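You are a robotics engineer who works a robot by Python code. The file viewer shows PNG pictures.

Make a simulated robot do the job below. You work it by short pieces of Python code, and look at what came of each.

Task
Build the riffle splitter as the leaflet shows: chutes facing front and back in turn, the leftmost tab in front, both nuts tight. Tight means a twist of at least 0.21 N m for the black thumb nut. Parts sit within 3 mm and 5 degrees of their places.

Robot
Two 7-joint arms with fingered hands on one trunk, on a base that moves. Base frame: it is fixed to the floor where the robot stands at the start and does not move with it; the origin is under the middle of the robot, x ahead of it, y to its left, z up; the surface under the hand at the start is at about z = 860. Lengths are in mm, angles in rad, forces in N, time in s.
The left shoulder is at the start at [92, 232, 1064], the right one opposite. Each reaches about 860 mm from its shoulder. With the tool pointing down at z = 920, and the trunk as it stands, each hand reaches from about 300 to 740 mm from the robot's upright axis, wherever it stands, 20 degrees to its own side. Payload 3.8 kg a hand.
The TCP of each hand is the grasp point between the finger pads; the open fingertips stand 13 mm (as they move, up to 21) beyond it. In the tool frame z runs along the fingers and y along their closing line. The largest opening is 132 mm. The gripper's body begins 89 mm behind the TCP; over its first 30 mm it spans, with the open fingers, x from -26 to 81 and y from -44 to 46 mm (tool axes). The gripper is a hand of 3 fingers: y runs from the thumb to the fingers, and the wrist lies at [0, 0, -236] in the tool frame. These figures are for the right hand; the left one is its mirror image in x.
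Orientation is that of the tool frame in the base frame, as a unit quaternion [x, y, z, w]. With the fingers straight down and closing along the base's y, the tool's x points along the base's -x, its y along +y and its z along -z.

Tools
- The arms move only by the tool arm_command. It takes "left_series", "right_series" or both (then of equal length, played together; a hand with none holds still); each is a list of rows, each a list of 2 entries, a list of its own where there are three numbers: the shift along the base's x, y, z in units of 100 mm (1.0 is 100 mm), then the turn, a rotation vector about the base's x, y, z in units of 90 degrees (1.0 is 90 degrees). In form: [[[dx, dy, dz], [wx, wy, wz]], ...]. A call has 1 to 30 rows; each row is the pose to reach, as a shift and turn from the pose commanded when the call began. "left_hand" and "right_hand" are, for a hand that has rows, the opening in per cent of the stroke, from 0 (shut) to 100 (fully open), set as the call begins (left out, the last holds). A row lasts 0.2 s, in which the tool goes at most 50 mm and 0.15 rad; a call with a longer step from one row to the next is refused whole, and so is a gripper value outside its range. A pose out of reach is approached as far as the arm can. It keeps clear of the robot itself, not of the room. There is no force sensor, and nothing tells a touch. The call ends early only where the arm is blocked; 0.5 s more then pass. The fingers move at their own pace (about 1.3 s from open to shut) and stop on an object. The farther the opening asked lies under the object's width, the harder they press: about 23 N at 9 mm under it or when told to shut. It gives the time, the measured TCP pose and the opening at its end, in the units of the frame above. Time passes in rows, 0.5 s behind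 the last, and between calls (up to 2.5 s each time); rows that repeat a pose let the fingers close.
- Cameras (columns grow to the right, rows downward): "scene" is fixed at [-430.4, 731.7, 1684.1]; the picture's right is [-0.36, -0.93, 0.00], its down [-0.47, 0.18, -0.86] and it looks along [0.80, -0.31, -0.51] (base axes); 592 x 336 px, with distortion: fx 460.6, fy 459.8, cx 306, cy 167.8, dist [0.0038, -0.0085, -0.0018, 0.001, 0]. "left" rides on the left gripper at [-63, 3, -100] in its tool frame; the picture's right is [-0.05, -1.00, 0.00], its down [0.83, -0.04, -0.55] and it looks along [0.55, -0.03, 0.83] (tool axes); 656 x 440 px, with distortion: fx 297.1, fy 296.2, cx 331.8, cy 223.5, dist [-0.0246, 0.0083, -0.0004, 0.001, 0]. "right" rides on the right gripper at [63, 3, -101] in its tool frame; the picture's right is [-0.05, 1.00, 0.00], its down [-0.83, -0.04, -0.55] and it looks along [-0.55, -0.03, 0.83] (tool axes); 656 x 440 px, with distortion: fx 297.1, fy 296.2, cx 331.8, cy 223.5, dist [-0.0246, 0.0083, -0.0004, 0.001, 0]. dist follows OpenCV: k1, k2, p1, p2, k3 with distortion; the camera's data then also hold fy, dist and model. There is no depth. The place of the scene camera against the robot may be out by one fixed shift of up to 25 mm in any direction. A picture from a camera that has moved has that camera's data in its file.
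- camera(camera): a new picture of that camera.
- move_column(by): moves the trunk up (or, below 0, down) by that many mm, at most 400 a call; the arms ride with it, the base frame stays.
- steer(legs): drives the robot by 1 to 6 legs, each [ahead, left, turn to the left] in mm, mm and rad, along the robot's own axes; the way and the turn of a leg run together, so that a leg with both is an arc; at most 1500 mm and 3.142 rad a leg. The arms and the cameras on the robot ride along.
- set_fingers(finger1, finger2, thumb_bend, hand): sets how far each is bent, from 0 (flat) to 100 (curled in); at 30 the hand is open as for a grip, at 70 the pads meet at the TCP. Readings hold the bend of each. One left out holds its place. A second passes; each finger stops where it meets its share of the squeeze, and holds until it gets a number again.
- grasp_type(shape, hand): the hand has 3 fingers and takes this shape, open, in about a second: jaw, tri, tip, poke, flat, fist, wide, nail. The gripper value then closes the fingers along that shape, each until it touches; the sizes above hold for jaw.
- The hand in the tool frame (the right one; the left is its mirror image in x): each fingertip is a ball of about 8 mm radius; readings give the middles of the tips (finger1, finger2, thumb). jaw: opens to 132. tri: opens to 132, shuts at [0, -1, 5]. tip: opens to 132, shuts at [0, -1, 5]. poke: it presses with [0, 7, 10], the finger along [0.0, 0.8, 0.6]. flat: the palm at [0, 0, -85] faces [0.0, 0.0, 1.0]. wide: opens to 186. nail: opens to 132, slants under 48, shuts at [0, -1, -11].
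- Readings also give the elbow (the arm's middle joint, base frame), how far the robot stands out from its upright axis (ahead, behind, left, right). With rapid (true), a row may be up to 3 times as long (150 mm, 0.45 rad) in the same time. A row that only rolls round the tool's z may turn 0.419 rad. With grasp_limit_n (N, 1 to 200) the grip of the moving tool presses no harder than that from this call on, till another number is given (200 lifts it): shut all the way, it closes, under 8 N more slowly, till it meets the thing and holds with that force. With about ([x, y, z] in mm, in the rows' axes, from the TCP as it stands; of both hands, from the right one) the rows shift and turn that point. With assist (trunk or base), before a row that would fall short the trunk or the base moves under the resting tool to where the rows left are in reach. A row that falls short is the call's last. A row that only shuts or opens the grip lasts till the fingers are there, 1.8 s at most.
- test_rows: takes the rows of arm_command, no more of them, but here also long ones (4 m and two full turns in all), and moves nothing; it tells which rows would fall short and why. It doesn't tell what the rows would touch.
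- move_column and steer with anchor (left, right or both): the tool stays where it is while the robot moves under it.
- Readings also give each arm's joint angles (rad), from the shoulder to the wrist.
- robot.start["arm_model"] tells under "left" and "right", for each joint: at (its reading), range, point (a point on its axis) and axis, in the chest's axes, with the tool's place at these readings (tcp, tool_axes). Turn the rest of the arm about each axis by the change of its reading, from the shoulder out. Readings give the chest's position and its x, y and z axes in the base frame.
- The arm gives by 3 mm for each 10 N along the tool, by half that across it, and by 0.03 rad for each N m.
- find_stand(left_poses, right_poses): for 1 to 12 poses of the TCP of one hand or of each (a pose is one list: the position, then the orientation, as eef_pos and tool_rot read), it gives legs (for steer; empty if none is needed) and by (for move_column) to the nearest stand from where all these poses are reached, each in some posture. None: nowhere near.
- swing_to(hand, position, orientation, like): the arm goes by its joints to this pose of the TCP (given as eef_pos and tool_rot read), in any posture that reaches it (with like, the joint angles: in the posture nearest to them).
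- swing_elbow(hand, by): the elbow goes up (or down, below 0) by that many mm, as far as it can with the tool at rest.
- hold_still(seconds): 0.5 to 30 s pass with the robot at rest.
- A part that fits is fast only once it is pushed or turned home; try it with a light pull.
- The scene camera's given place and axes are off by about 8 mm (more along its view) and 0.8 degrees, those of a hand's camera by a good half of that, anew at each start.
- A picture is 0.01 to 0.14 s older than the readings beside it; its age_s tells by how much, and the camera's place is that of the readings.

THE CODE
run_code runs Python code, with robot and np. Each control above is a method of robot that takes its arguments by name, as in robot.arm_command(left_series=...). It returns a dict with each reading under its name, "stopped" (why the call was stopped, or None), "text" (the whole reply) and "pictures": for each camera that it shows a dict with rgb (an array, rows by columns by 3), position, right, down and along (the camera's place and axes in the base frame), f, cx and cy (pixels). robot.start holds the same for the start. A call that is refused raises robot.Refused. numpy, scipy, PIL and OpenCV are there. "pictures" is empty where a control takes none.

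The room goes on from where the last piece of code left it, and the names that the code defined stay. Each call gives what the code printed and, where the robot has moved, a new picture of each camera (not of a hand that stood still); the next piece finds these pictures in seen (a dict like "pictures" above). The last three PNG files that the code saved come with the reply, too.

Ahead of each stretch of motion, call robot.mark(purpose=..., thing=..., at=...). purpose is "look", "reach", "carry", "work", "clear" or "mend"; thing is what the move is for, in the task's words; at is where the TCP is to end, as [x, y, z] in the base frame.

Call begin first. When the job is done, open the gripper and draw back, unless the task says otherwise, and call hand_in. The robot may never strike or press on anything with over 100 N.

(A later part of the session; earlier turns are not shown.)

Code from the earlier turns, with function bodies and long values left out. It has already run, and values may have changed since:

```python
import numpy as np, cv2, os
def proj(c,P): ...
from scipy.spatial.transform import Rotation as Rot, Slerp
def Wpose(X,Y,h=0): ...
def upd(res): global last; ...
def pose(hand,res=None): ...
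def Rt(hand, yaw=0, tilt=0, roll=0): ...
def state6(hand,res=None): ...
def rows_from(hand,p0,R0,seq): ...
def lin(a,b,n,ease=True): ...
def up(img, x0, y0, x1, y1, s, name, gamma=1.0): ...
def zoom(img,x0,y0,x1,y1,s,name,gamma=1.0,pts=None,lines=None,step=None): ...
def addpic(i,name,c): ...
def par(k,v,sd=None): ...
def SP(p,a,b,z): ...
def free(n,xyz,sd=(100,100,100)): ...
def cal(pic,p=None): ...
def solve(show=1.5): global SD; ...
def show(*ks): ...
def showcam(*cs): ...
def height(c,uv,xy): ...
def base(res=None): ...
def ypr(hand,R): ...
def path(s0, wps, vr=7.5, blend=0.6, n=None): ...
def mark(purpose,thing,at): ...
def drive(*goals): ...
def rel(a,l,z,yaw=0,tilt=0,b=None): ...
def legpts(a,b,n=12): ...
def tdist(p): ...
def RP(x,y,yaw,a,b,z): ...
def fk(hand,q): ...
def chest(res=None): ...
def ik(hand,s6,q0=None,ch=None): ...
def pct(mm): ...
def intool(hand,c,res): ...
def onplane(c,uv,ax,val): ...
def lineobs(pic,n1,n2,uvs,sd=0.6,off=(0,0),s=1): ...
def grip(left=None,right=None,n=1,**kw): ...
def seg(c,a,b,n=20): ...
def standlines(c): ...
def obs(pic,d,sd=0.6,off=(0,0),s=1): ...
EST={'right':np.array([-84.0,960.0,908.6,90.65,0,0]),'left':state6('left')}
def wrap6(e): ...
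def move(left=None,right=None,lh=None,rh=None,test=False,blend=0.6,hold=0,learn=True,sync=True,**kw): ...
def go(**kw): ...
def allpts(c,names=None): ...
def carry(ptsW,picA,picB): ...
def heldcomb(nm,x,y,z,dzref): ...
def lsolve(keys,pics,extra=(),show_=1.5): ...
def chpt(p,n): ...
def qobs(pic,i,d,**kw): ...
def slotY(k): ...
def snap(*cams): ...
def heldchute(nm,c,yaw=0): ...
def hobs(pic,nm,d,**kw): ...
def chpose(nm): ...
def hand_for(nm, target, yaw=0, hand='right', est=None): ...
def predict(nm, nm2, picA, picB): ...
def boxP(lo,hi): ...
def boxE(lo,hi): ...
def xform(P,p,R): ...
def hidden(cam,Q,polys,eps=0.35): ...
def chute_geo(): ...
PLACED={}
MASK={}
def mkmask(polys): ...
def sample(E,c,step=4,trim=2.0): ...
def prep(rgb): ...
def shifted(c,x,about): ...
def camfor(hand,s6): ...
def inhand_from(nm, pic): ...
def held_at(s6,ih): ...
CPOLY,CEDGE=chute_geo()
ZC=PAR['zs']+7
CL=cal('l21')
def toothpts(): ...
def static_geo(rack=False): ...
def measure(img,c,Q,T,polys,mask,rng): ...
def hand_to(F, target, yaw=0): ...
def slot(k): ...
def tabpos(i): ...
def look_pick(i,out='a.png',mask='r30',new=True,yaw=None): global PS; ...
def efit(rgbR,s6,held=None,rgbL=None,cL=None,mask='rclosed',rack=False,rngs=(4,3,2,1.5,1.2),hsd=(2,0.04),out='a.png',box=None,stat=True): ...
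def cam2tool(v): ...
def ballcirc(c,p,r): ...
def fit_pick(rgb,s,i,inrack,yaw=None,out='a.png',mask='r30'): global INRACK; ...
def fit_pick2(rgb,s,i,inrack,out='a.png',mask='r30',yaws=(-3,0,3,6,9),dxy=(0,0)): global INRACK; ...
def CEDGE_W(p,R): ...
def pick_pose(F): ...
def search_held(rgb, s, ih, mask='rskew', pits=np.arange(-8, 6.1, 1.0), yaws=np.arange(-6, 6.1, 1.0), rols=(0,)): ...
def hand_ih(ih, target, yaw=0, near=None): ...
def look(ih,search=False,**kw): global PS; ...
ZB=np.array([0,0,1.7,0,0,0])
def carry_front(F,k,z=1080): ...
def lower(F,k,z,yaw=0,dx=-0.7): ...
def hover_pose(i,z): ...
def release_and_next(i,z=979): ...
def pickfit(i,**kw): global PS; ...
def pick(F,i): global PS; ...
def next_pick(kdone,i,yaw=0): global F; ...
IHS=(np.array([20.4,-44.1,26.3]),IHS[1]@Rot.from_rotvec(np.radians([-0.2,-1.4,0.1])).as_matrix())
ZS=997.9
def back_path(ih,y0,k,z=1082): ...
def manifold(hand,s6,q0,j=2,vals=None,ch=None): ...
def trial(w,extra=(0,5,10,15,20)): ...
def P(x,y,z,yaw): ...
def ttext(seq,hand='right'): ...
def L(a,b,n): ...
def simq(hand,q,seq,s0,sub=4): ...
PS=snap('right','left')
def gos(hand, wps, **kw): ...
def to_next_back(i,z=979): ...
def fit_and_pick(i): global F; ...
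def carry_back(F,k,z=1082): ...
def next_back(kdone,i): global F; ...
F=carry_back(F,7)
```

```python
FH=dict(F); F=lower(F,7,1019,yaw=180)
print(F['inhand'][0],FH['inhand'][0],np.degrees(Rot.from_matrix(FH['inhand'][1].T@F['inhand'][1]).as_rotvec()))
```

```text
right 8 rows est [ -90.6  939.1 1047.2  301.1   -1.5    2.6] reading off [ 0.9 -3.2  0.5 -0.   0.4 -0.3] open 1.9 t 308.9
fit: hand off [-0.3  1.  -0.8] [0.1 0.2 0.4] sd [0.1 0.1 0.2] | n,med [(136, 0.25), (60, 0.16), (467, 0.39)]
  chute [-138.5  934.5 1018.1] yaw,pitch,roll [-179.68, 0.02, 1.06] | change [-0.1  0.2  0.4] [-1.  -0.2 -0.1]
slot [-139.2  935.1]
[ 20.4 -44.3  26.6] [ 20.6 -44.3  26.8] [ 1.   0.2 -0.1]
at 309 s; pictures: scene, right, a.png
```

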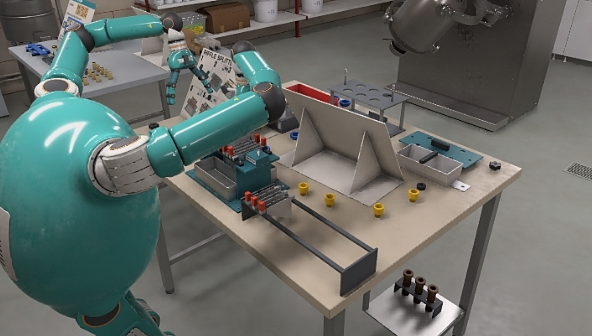

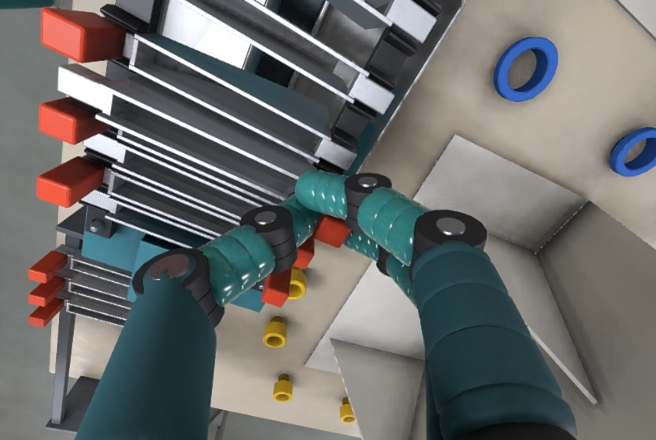

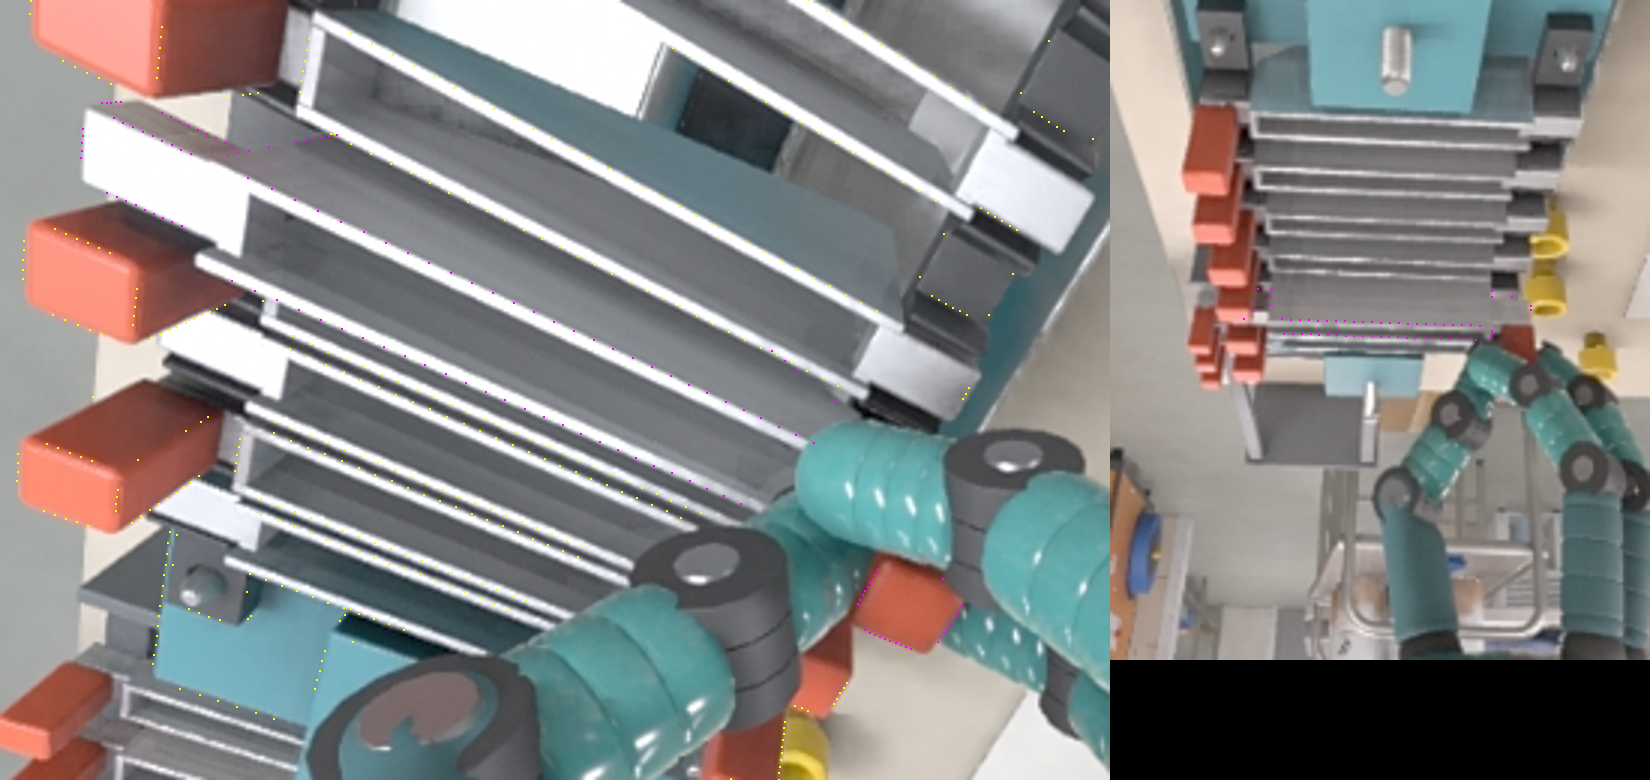

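```python
F['inhand']=FH['inhand']; F=lower(F,7,ZC+0.8,yaw=180,dx=0)
```

```text
right 6 rows est [ -91.3  939.1 1025.4  301.1   -1.5    2.6] reading off [ 0.6 -2.   2.3 -0.4  0.5 -0.3] open 1.4 t 310.4
fit: hand off [-0.4  1.   0.4] [0.1 0.2 0.1] sd [0.1 0.1 0.1] | n,med [(104, 0.18), (46, 0.37), (480, 0.34)]
  chute [-139.6  934.8  997.9] yaw,pitch,roll [179.68, -0.19, 1.63] | change [-0.2 -0.1 -0.1] [-1.6 -0.  -0.2]
slot [-139.2  935.1]
at 310 s; pictures: scene, right, a.png
```

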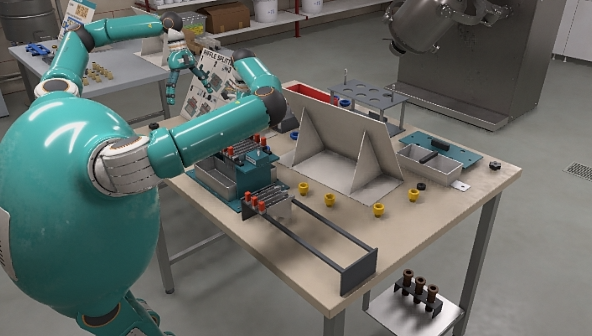

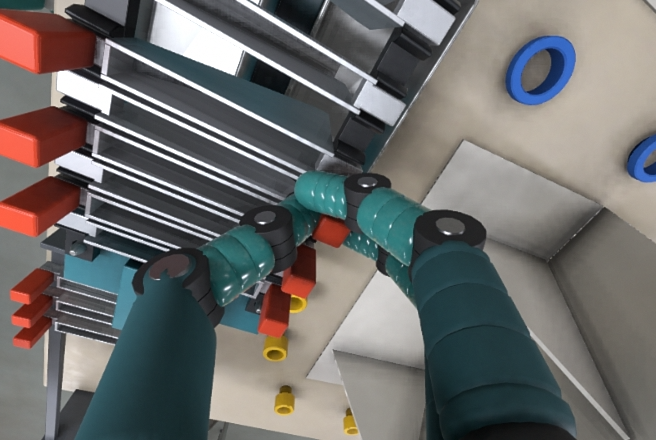

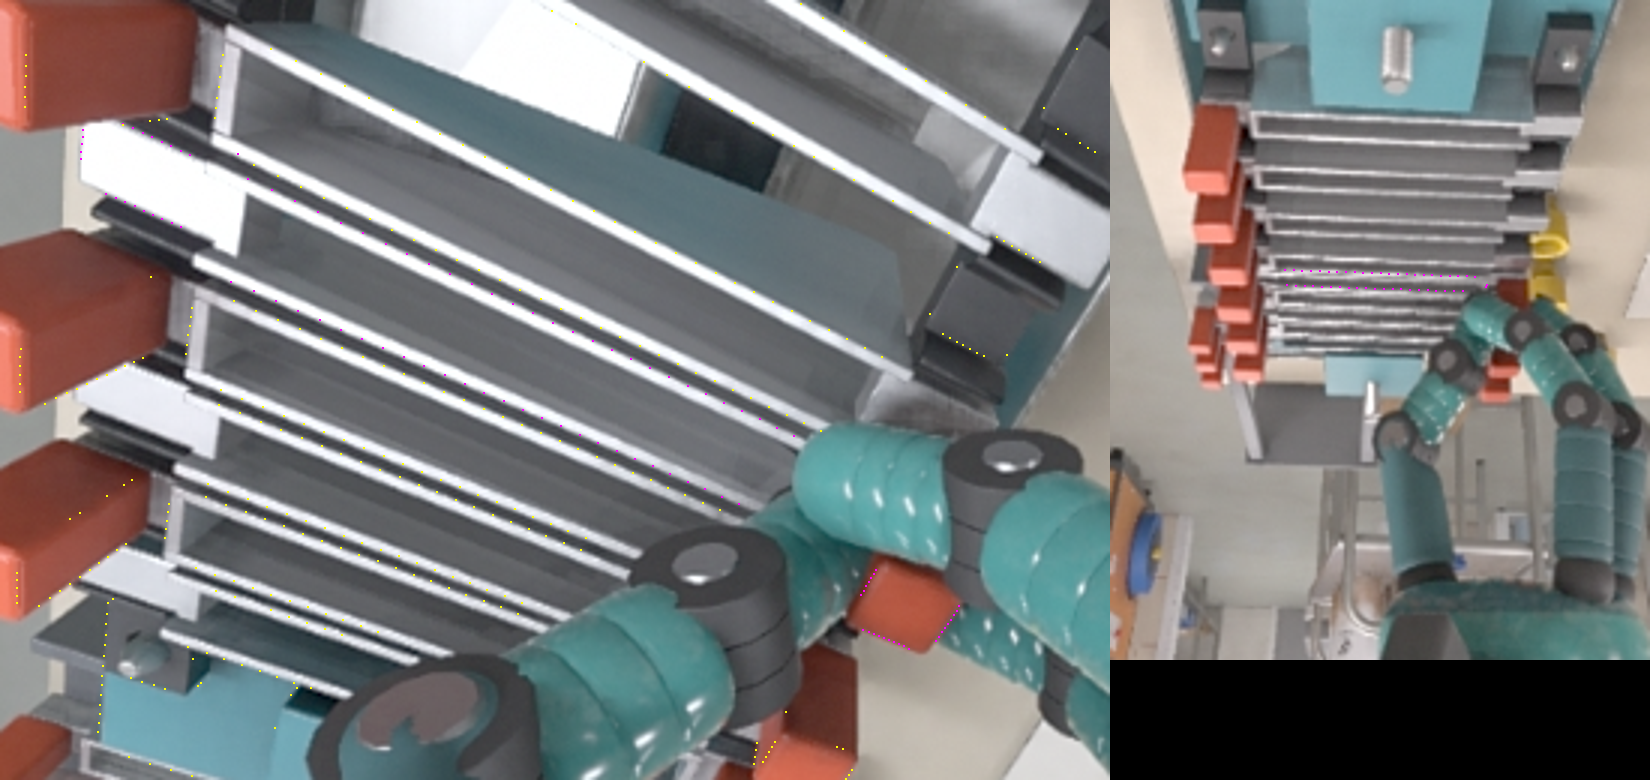

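```python
next_back(7,9)
```

```text
right [ -90.3  936.8 1027.7  -59.4   -1.     2.1] open 32.0 [[12.0, 21.7, 4.5], [-11.6, 22.9, 5.2], [-0.1, -25.8, 3.9]] None t 311.9
joint margins [1.03, 0.96, 1.04, 0.19, 1.45, 0.32, 0.54]
right 27 rows est [-238.3  671.1  979.   118.     0.     0. ] reading off [-1.4  0.3  1.1 -0.6  0.6 -0.4] open 30.5 t 317.7
fit: hand off [ 0.  -0.1  0.1] [ 0.   0.1 -0. ] sd [0.1 0.2 0.3] | n,med [(247, 0.25), (219, 0.28)]
  chute [-189.1  677.1  932.8] yaw,pitch,roll [-0.15, 0.05, -0.03] | change [-0.5  0.3 -0. ] [-0.   0.1 -0.7]
  tab top in tool frame [-8.7  1.6 11.4] hand [-238.1  670.2  979.1  117.5    0.5    0. ]
right 4 rows est [-238.8  671.4  961.8  117.8    0.     0. ] reading off [-2.7  1.9  1.1  0.   0.1 -0.4] open 30.5 t 318.8
right [-241.6  673.2  962.9  117.9    0.1   -0.4] open 3.9 [[11.6, -2.7, 0.1], [-12.0, 11.4, 5.5], [0.5, -8.6, 3.4]] None t 320.7
fit: hand off [ 0.4 -0.7  0.8] [ 0.  -0.   0.1] sd [0.1 0.2 0.3] | n,med [(176, 0.22), (178, 0.32)]
  chute [-189.   673.8  937. ] yaw,pitch,roll [-3.8, -3.18, 2.12] | change [-1.2 -0.7  1. ] [ 2.1 -0.3 -1.5]
[-239.2  671.2  962.4  118.     0.    -0.1] [ 21.2 -45.5  25.5] [ 20.4 -44.1  26.3] [-0.8 -1.3 -0.4]
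at 321 s; pictures: scene, right, b.png, a.png
```

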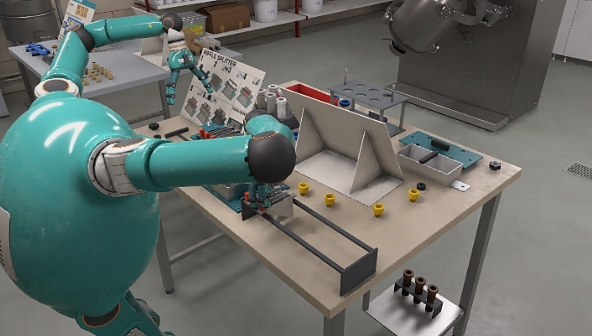

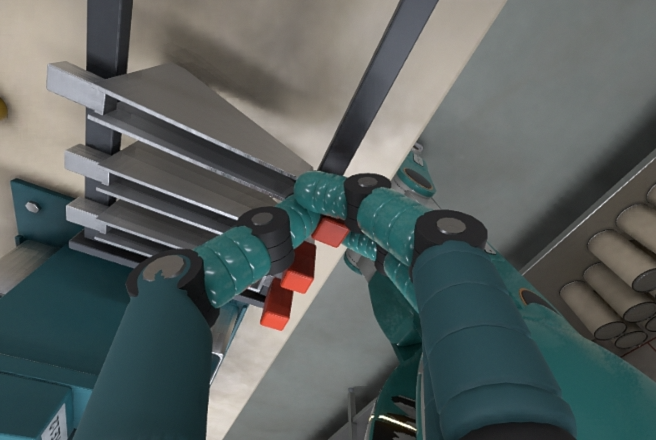

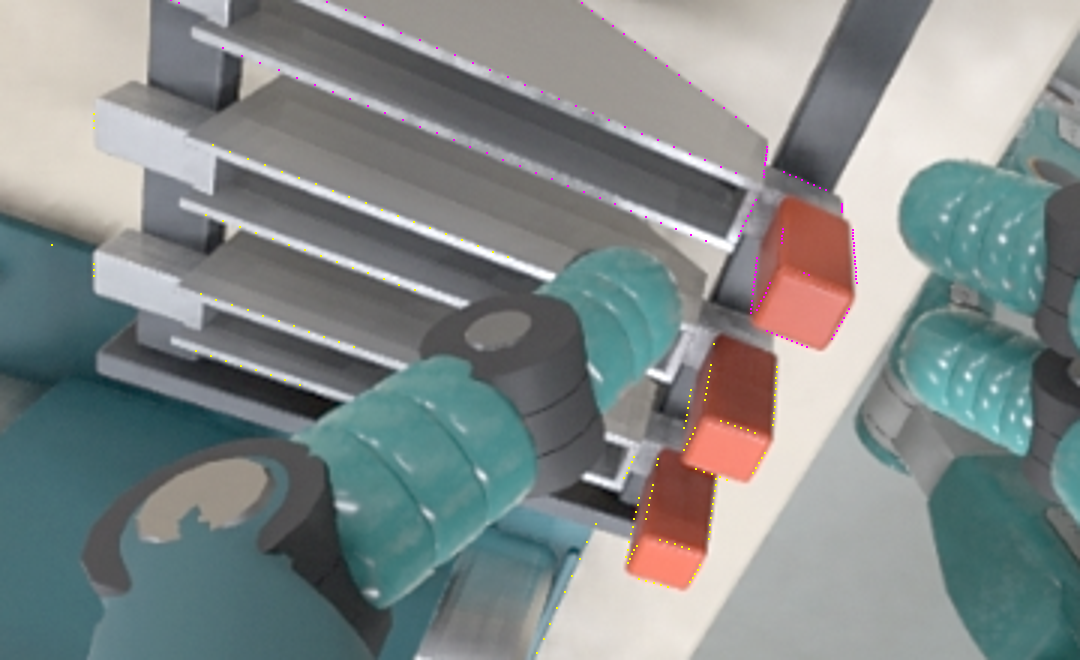

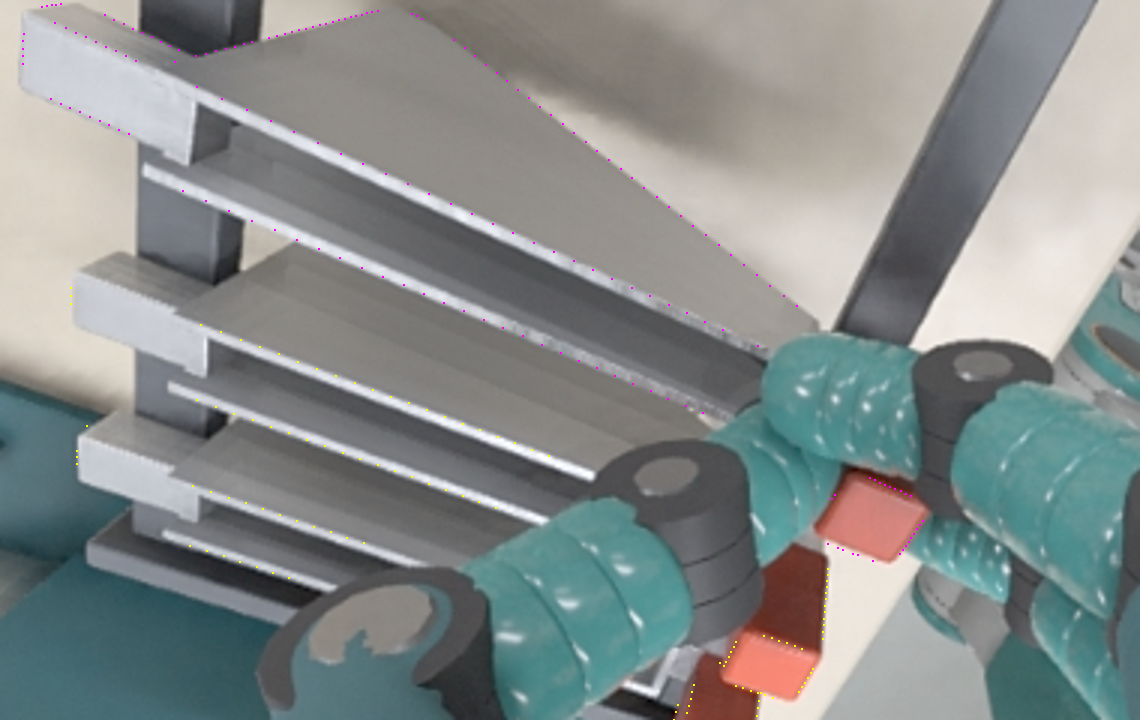

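```python
F=carry_back(F,5)
```

```text
joint margins [0.92, 0.94, 1.04, 0.19, 1.45, 0.24, 0.5]
right 29 rows est [ -83.6  969.5 1109.7  301.3   -1.2    2.8] reading off [-0.9  1.9  0.2 -0.1  0.2 -0.1] open 3.6 t 327.0
[1.979, 0.536, -1.175, 1.248, -1.382, 1.738, -2.503]
fit: hand off [-0.5 -0.  -0.4] [ 0.3 -0.1  0.4] sd [0.2 0.2 0.2] | n,med [(177, 0.22), (122, 0.28), (347, 0.34)]
  chute [-135.5  966.6 1080.2] yaw,pitch,roll [-179.85, 0.04, -0.34] | change [-0.7 -0.6 -0.8] [ 0.1  0.1 -0.2]
[-139.2  967.1] [ 20.9 -45.6  26.6] [ 20.8 -44.8  25.9] [-0.1 -0.1 -0.2]
at 327 s; pictures: scene, right, a.png
```

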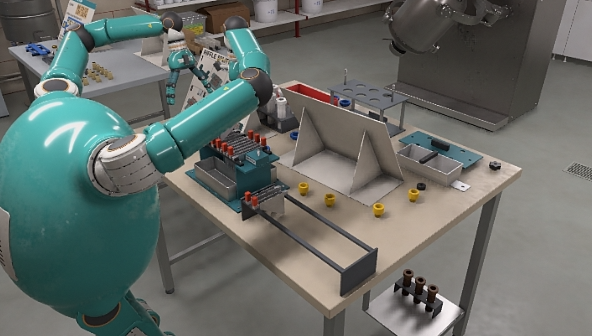

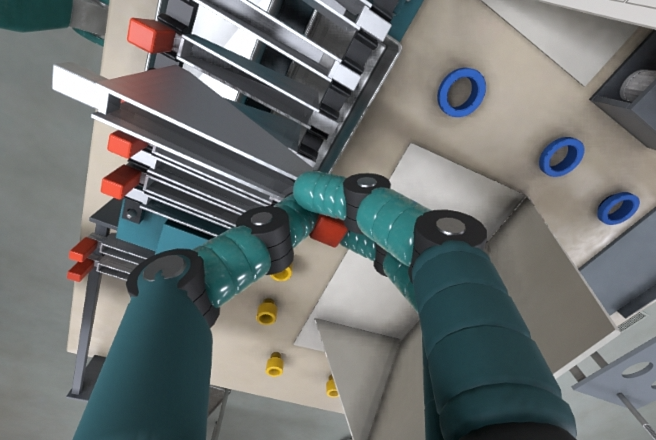

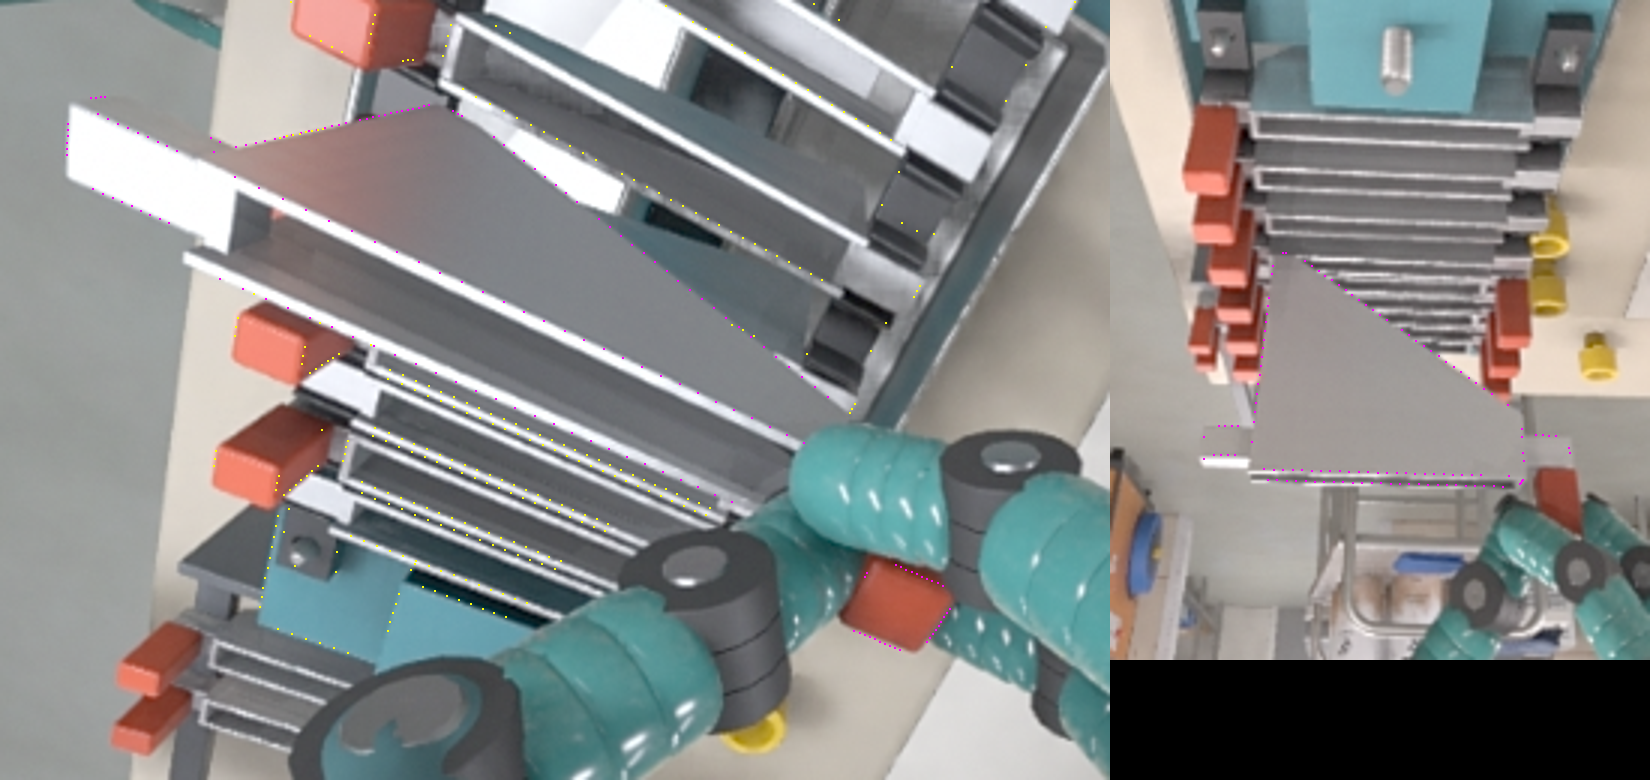

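```python
FH=dict(F); F['hand']=F['hand']+[0,0.3,0,0,0,0]; F=lower(F,5,1019,yaw=180)
print(F['inhand'][0],FH['inhand'][0],np.degrees(Rot.from_matrix(FH['inhand'][1].T@F['inhand'][1]).as_rotvec()))
```

```text
right 8 rows est [ -89.6  971.9 1047.4  301.5   -1.1    2.9] reading off [ 1.9 -2.5  1.1 -0.2 -0.4 -0.1] open 3.6 t 329.0
fit: hand off [-0.   0.4  0.1] [ 0.1 -0.   0.1] sd [0.1 0.1 0.2] | n,med [(133, 0.36), (71, 0.18), (386, 0.39)]
  chute [-138.   966.5 1018.5] yaw,pitch,roll [-179.98, -0.19, -0.15] | change [-0.  -0.3 -0.5] [-0.   0.1 -0. ]
slot [-139.2  967.1]
[ 20.7 -45.8  27. ] [ 20.9 -45.6  26.6] [ 0.  -0.1 -0. ]
at 329 s; pictures: scene, right, a.png
```

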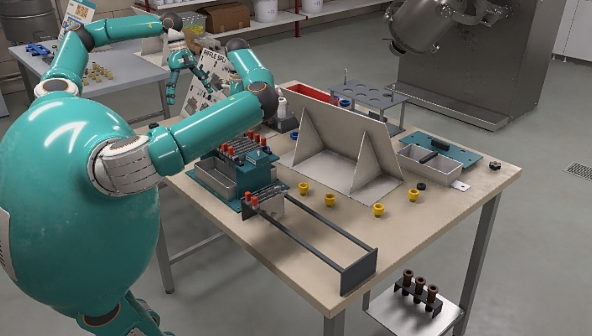

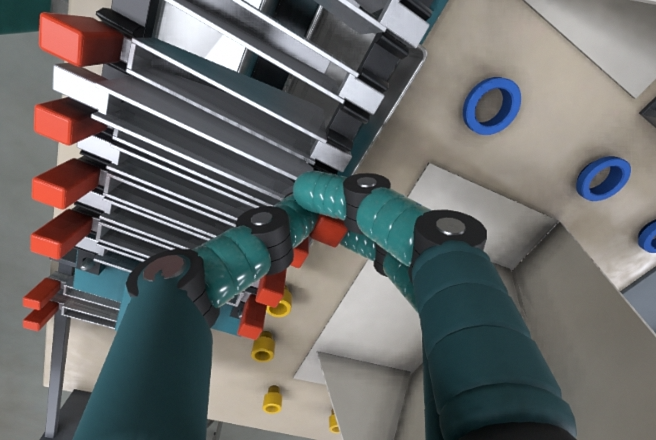

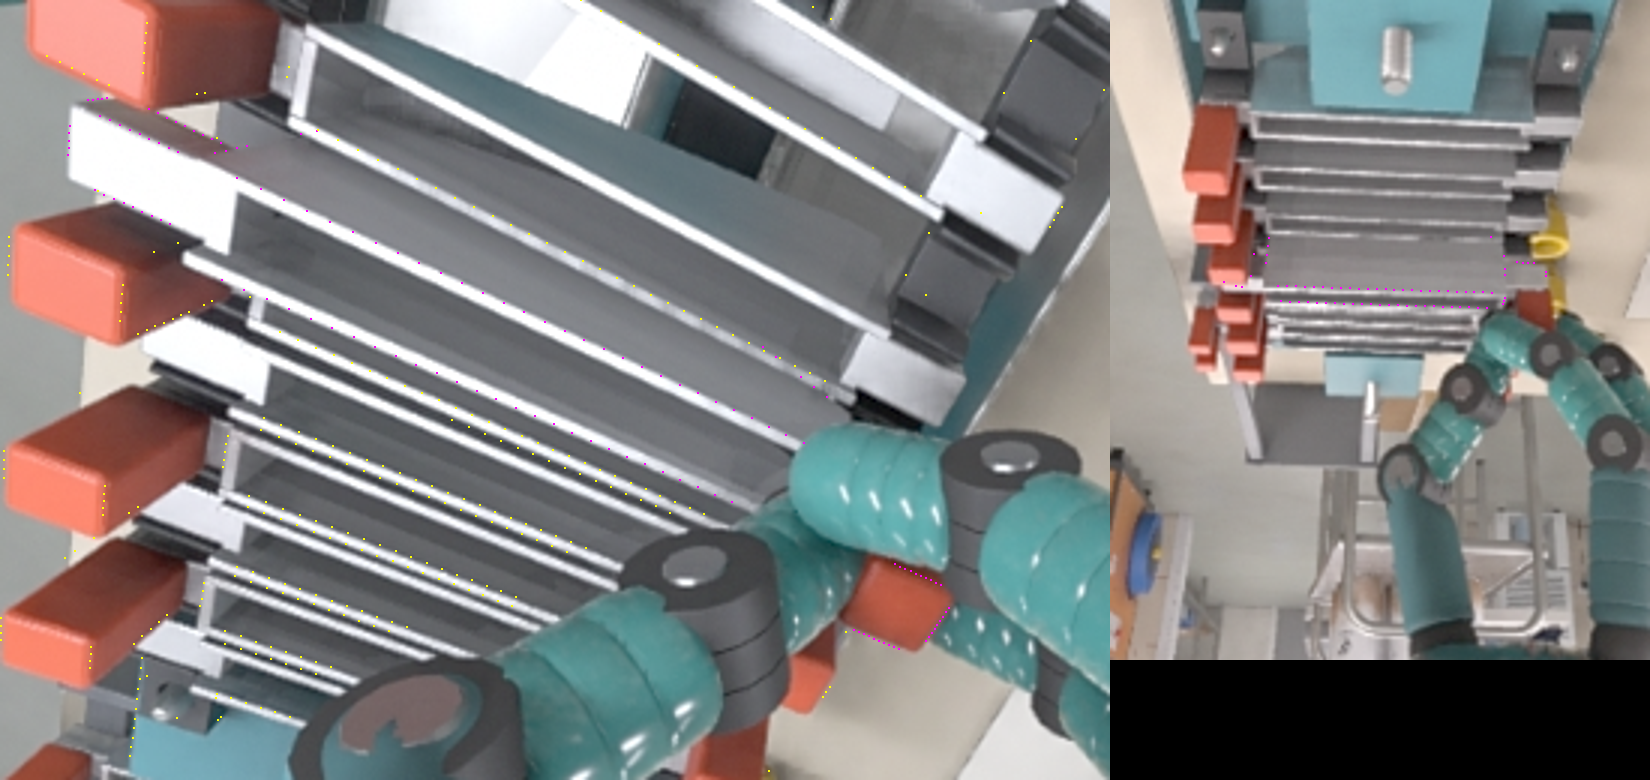

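```python
def look2(ih,s0,dys=(-1.5,0,1.5),**kw):
    import io,contextlib
    best=None
    for dy in dys:
        s=s0+np.array([0,dy,0,0,0,0])
        with contextlib.redirect_stdout(io.StringIO()):
            G=efit(PS['right']['rgb'],s,held_at(s,ih),PS['left']['rgb'],CL,mask='rskew',out=None)
        SPo,SE=static_geo(False); Qs,Ts,_=sample(SE,G['cam']); polys=list(SPo)+[xform(P,G['p'],G['R']) for P in CPOLY]
        ok,uv,nr,w=measure(prep(PS['right']['rgb']),G['cam'],Qs,Ts,polys,MASK['rskew'],1.5)
        e=((proj(G['cam'],Qs)-uv)*nr).sum(1); sc=(w*np.exp(-e**2/0.8))[ok].sum()
        print(dy,'score %.0f'%sc,'hand',G['hand'],'chute',G['p'])
        if best is None or sc>best[0]: best=(sc,s)
    return efit(PS['right']['rgb'],best[1],held_at(best[1],ih),PS['left']['rgb'],CL,mask='rskew',box=(30,30,400,290))
F=look2(FH['inhand'],F['hand'],dys=(-1.5,0,1.5,2.5))
```

```text
-1.5 score 284 hand [ -88.9  971.5 1047.4  301.5   -1.4    2.9] chute [-137.9  966.4 1018.6]
0 score 284 hand [ -88.9  971.5 1047.4  301.5   -1.4    2.9] chute [-137.9  966.5 1018.6]
1.5 score 382 hand [ -88.9  973.1 1047.3  301.6   -1.5    2.9] chute [-138.   968.4 1019.2]
2.5 score 381 hand [ -88.9  973.1 1047.3  301.6   -1.5    2.9] chute [-138.1  968.4 1019.2]
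fit: hand off [ 0.   0.1 -0.1] [0.2 0.1 0. ] sd [0.1 0.1 0.2] | n,med [(120, 0.27), (75, 0.27), (538, 0.42)]
  chute [-138.   968.4 1019.2] yaw,pitch,roll [-179.6, 0.57, -0.52] | change [-0.5  0.3  0.9] [ 0.1 -0.8  0.3]
at 329 s; pictures: a.png
```

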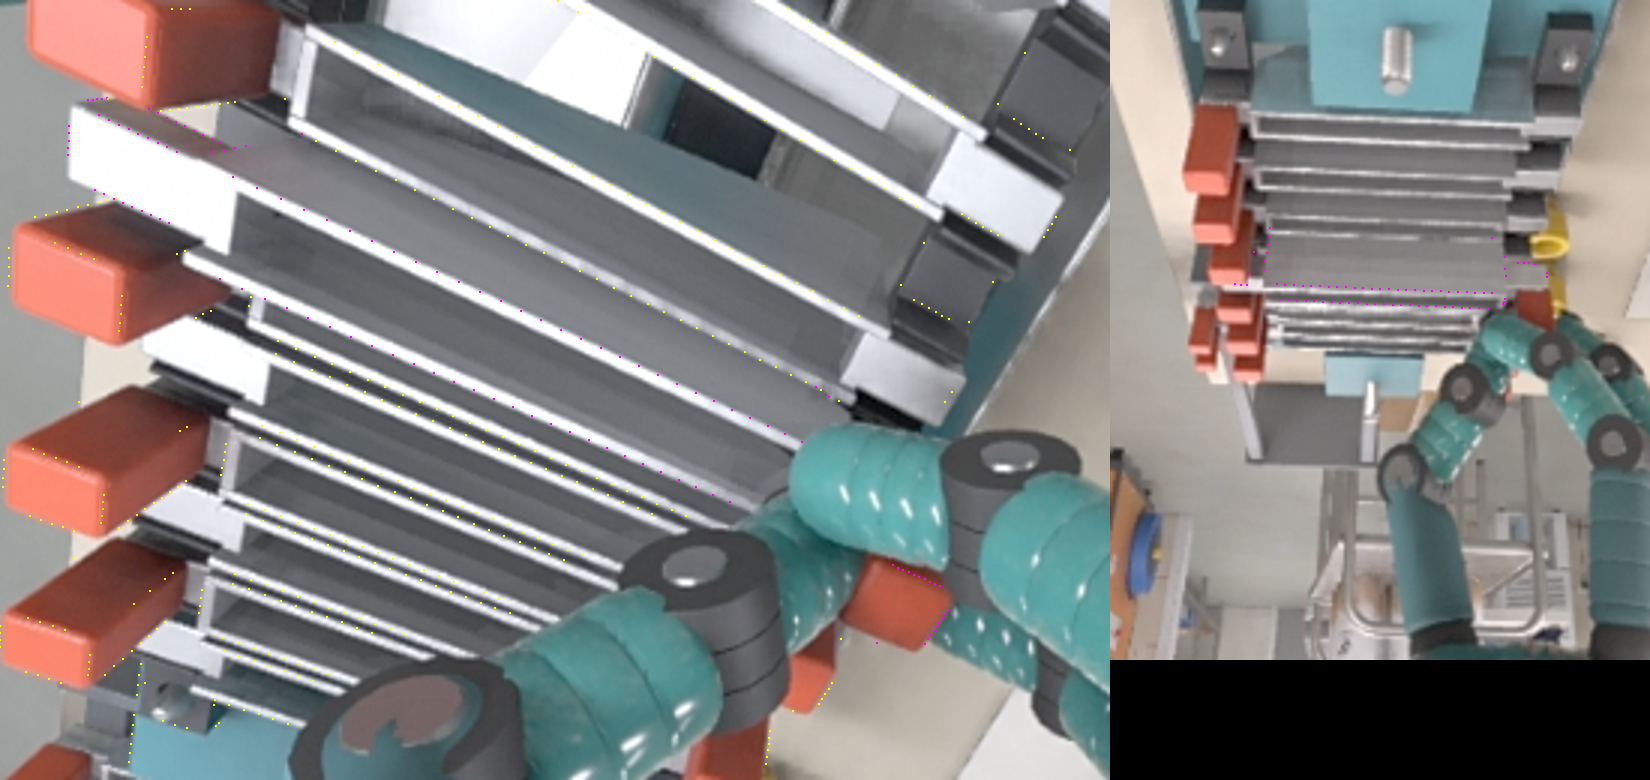

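```python
def look(ih,search=False,**kw):
    global PS
    PS=snap('right','left')
    s=EST['right']+(wrap6(state6('right')-EST['right'])-ZB)/3
    if search:
        p,R=search_held(PS['right']['rgb'],s,ih,pits=np.arange(-4,4.1,1.0),yaws=np.arange(-4,4.1,1.0))
        Rh=Rt('right',*s[3:]); ih=(Rh.T@(p-s[:3]),Rh.T@R)
    return look2(ih,s,dys=(-1.6,0,1.6,3.0))
F=lower(F,5,ZC+0.8,yaw=180,dx=0)
```

```text
right 7 rows est [ -89.7  971.7 1024.8  301.1   -1.4    2.1] reading off [ 0.2 -1.6  3.7 -0.5  0.3 -0.5] open 3.4 t 330.7
-1.6 score 262 hand [ -89.8  970.4 1026.9  301.1   -1.5    2. ] chute [-139.5  966.2  999.8]
0 score 403 hand [ -90.1  972.1 1026.6  300.9   -1.3    1.7] chute [-139.8  967.3  998.5]
1.6 score 290 hand [ -89.4  972.9 1025.8  300.5   -1.     1.8] chute [-139.1  968.2  998.1]
3.0 score 305 hand [ -89.9  973.4 1026.1  300.7   -1.2    1.7] chute [-139.6  968.5  998.3]
fit: hand off [-0.4  0.9  1.1] [-0.1  0.2 -0. ] sd [0.1 0.1 0.1] | n,med [(106, 0.29), (36, 0.45), (582, 0.45)]
  chute [-139.8  967.3  998.5] yaw,pitch,roll [179.43, -0.31, 0.19] | change [-0.1 -0.6 -0.8] [ 0.1  0.  -0.4]
slot [-139.2  967.1]
at 331 s; pictures: scene, right, a.png
```

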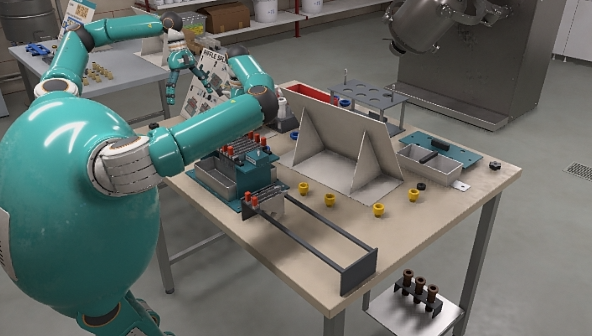

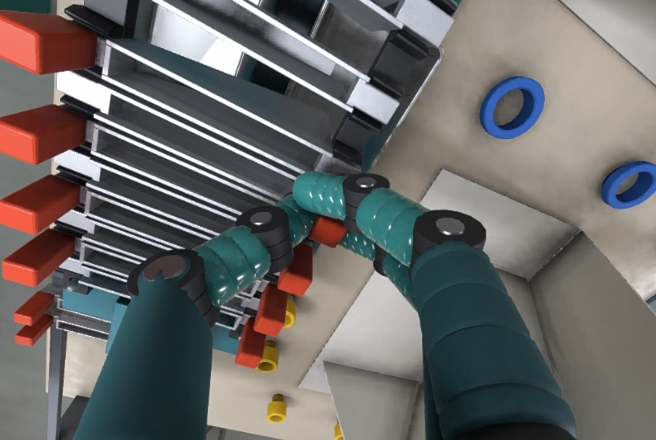

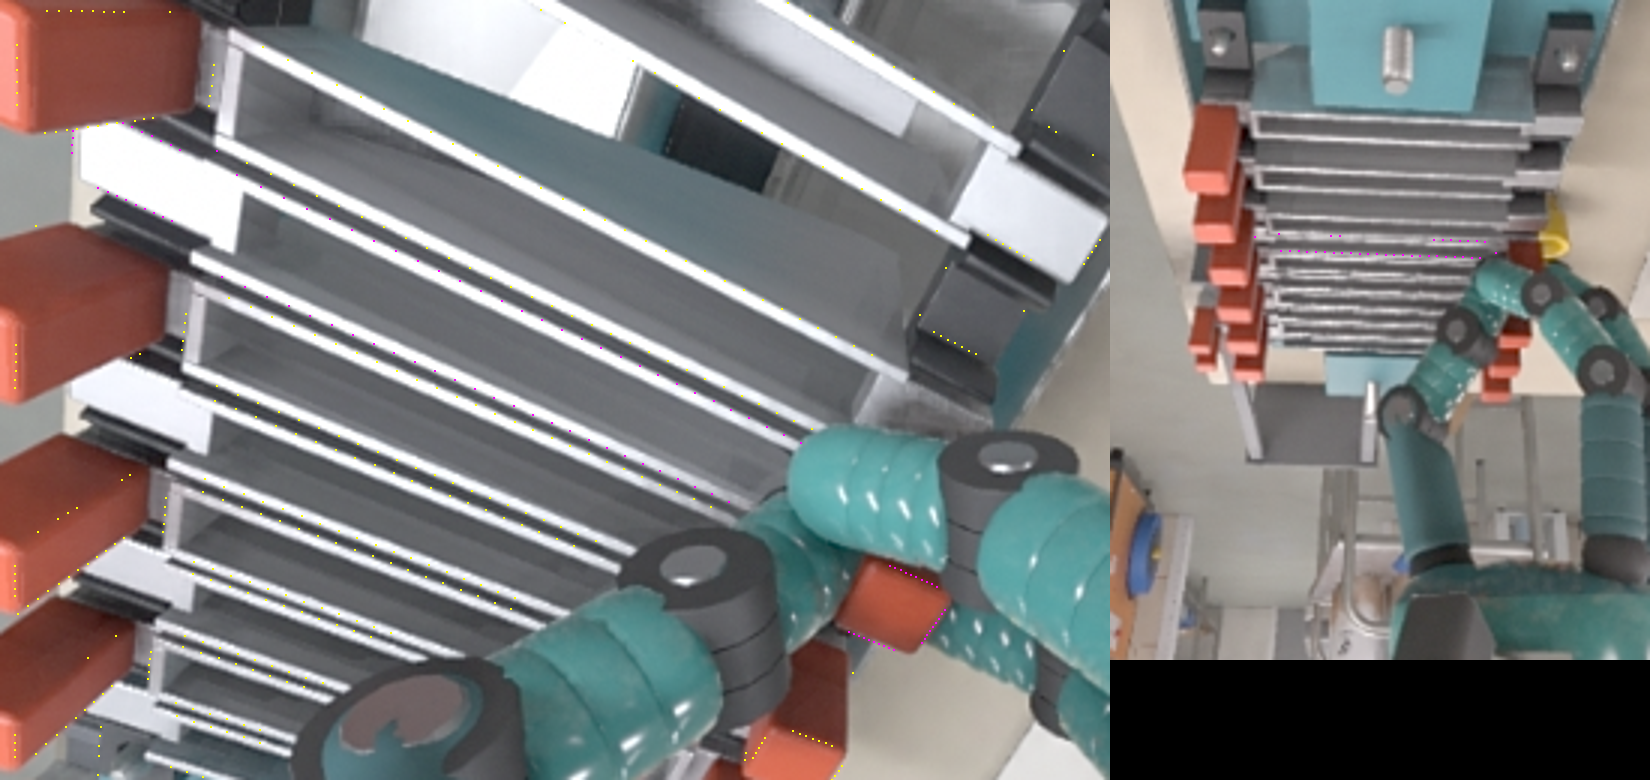

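```python
next_back(5,10)
```

```text
right [ -90.3  969.6 1026.7  -59.2   -1.3    1.6] open 37.1 [[11.5, 21.8, 4.7], [-11.7, 23.3, 5.7], [0.0, -31.7, 4.3]] None t 332.2
joint margins [1.05, 0.94, 1.13, 0.19, 1.41, 0.29, 0.55]
right 27 rows est [-238.4  702.7  979.   118.     0.     0. ] reading off [-2.  -0.4  0.8 -0.4  0.4  0.1] open 30.7 t 338.3
fit: hand off [ 0.1 -0.2  0.4] [-0.   0.1 -0.1] sd [0.1 0.2 0.3] | n,med [(261, 0.24), (169, 0.26)]
  chute [-189.   708.2  932.8] yaw,pitch,roll [-0.17, 0.04, -0.06] | change [-0.3 -0.3 -0. ] [-0.1  0.   0.1]
  tab top in tool frame [-8.8  0.9 11.3] hand [-238.6  701.   979.1  117.6    0.3    0.4]
right 4 rows est [-238.7  702.4  961.8  117.8    0.     0. ] reading off [-0.8  1.2  1.2 -0.3  0.1 -0.7] open 30.7 t 339.4
right [-239.6  703.8  963.   117.5    0.1   -0.6] open 3.4 [[11.6, -1.0, 1.1], [-12.1, 10.9, 5.9], [0.0, -10.4, 3.2]] None t 341.5
fit: hand off [ 0.4 -0.2 -0.4] [-0.1 -0.2 -0.1] sd [0.1 0.2 0.3] | n,med [(182, 0.25), (129, 0.31)]
  chute [-188.5  706.1  933.7] yaw,pitch,roll [-3.0, -0.15, 1.63] | change [ 0.5 -0.1  0.7] [ 1.7 -0.3 -0.8]
[-238.6  702.6  961.2  117.7   -0.1   -0.3] [ 20.1 -45.9  27.8] [ 20.4 -44.1  26.3] [-1.2  2.   0.6]
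at 342 s; pictures: scene, right, b.png, a.png
```

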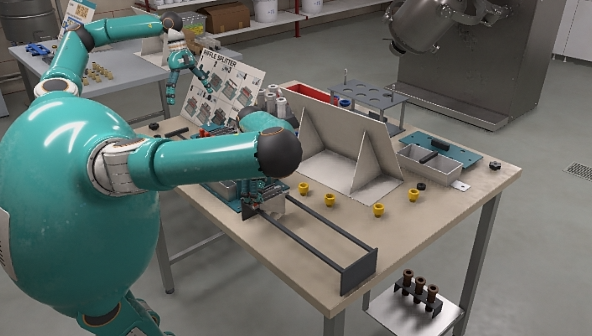

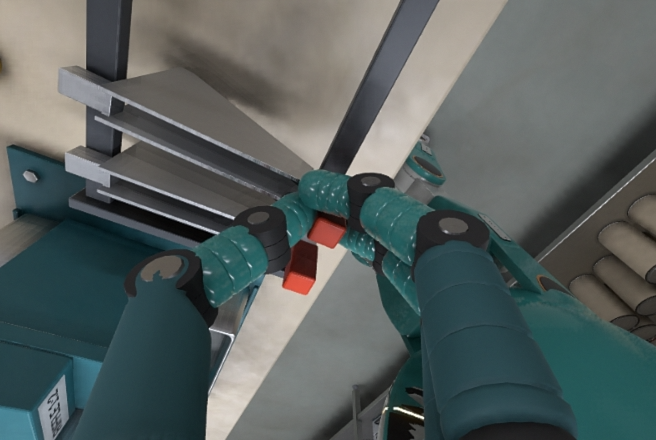

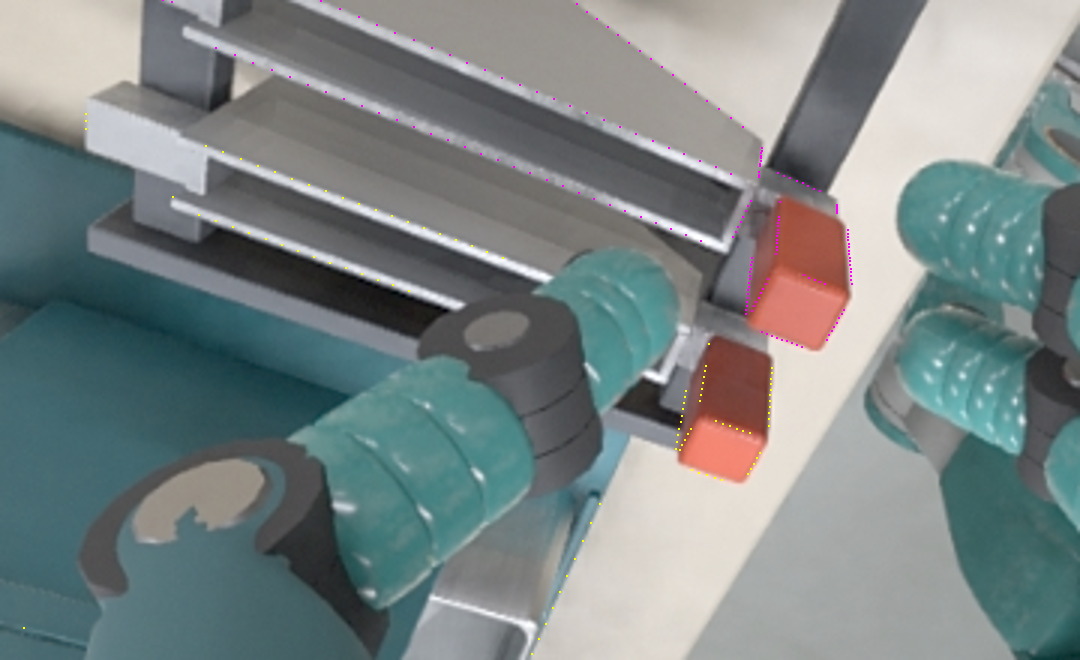

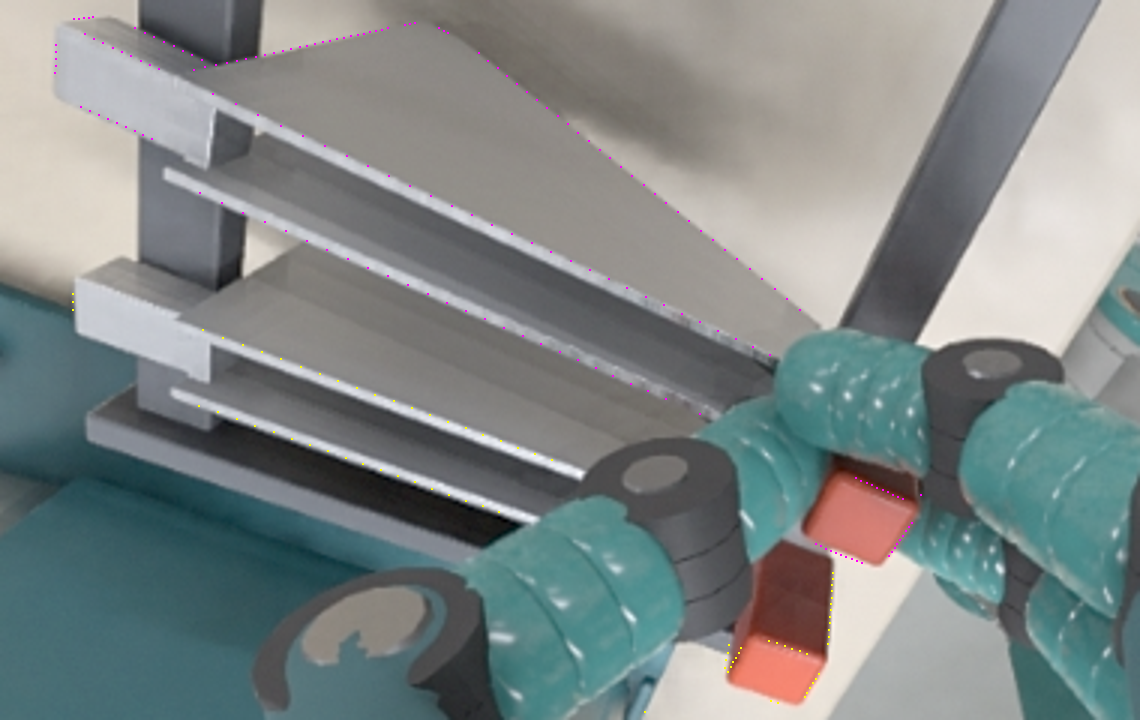

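```python
r=upd(robot.hold_still(seconds=0.5)); print(r['right_opening'],r['right_fingertips'])
F=carry_back(F,3)
```

```text
3.1 [[12.1, -2.4, 1.0], [-12.1, 10.9, 5.9], [-0.1, -10.1, 3.5]]
joint margins [0.95, 0.83, 1.09, 0.19, 1.43, 0.22, 0.49]
right 29 rows est [ -83.6 1001.5 1109.7  301.3   -1.2    2.8] reading off [-2.5  1.3  1.6  0.2  0.3 -0.1] open 2.5 t 348.3
[2.007, 0.438, -1.154, 1.148, -1.412, 1.756, -2.503]
-1.6 score 204 hand [ -87.4 1001.1 1109.8  301.2   -1.1    3. ] chute [-135.8  996.1 1080.8]
0 score 365 hand [ -86.3 1005.5 1111.2  301.8   -1.     2.8] chute [-135.3  999.8 1081.7]
1.6 score 404 hand [ -86.6 1004.9 1109.3  301.6   -1.3    3. ] chute [-134.8 1000.2 1081.8]
3.0 score 339 hand [ -86.2 1006.7 1111.   301.8   -1.2    2.9] chute [-135.2 1001.3 1082.1]
fit: hand off [ 0.1  0.1 -0.3] [ 0.3 -0.1  0.3] sd [0.2 0.2 0.2] | n,med [(153, 0.19), (129, 0.39), (529, 0.35)]
  chute [-134.8 1000.2 1081.8] yaw,pitch,roll [-179.77, 1.8, 0.19] | change [-0.9 -0.1  1.9] [-0.4 -1.7 -0.2]
[-139.2  999.1] [ 20.7 -44.9  25.6] [ 20.8 -44.8  25.9] [ 0.4  1.7 -0.2]
at 348 s; pictures: scene, right, a.png
```

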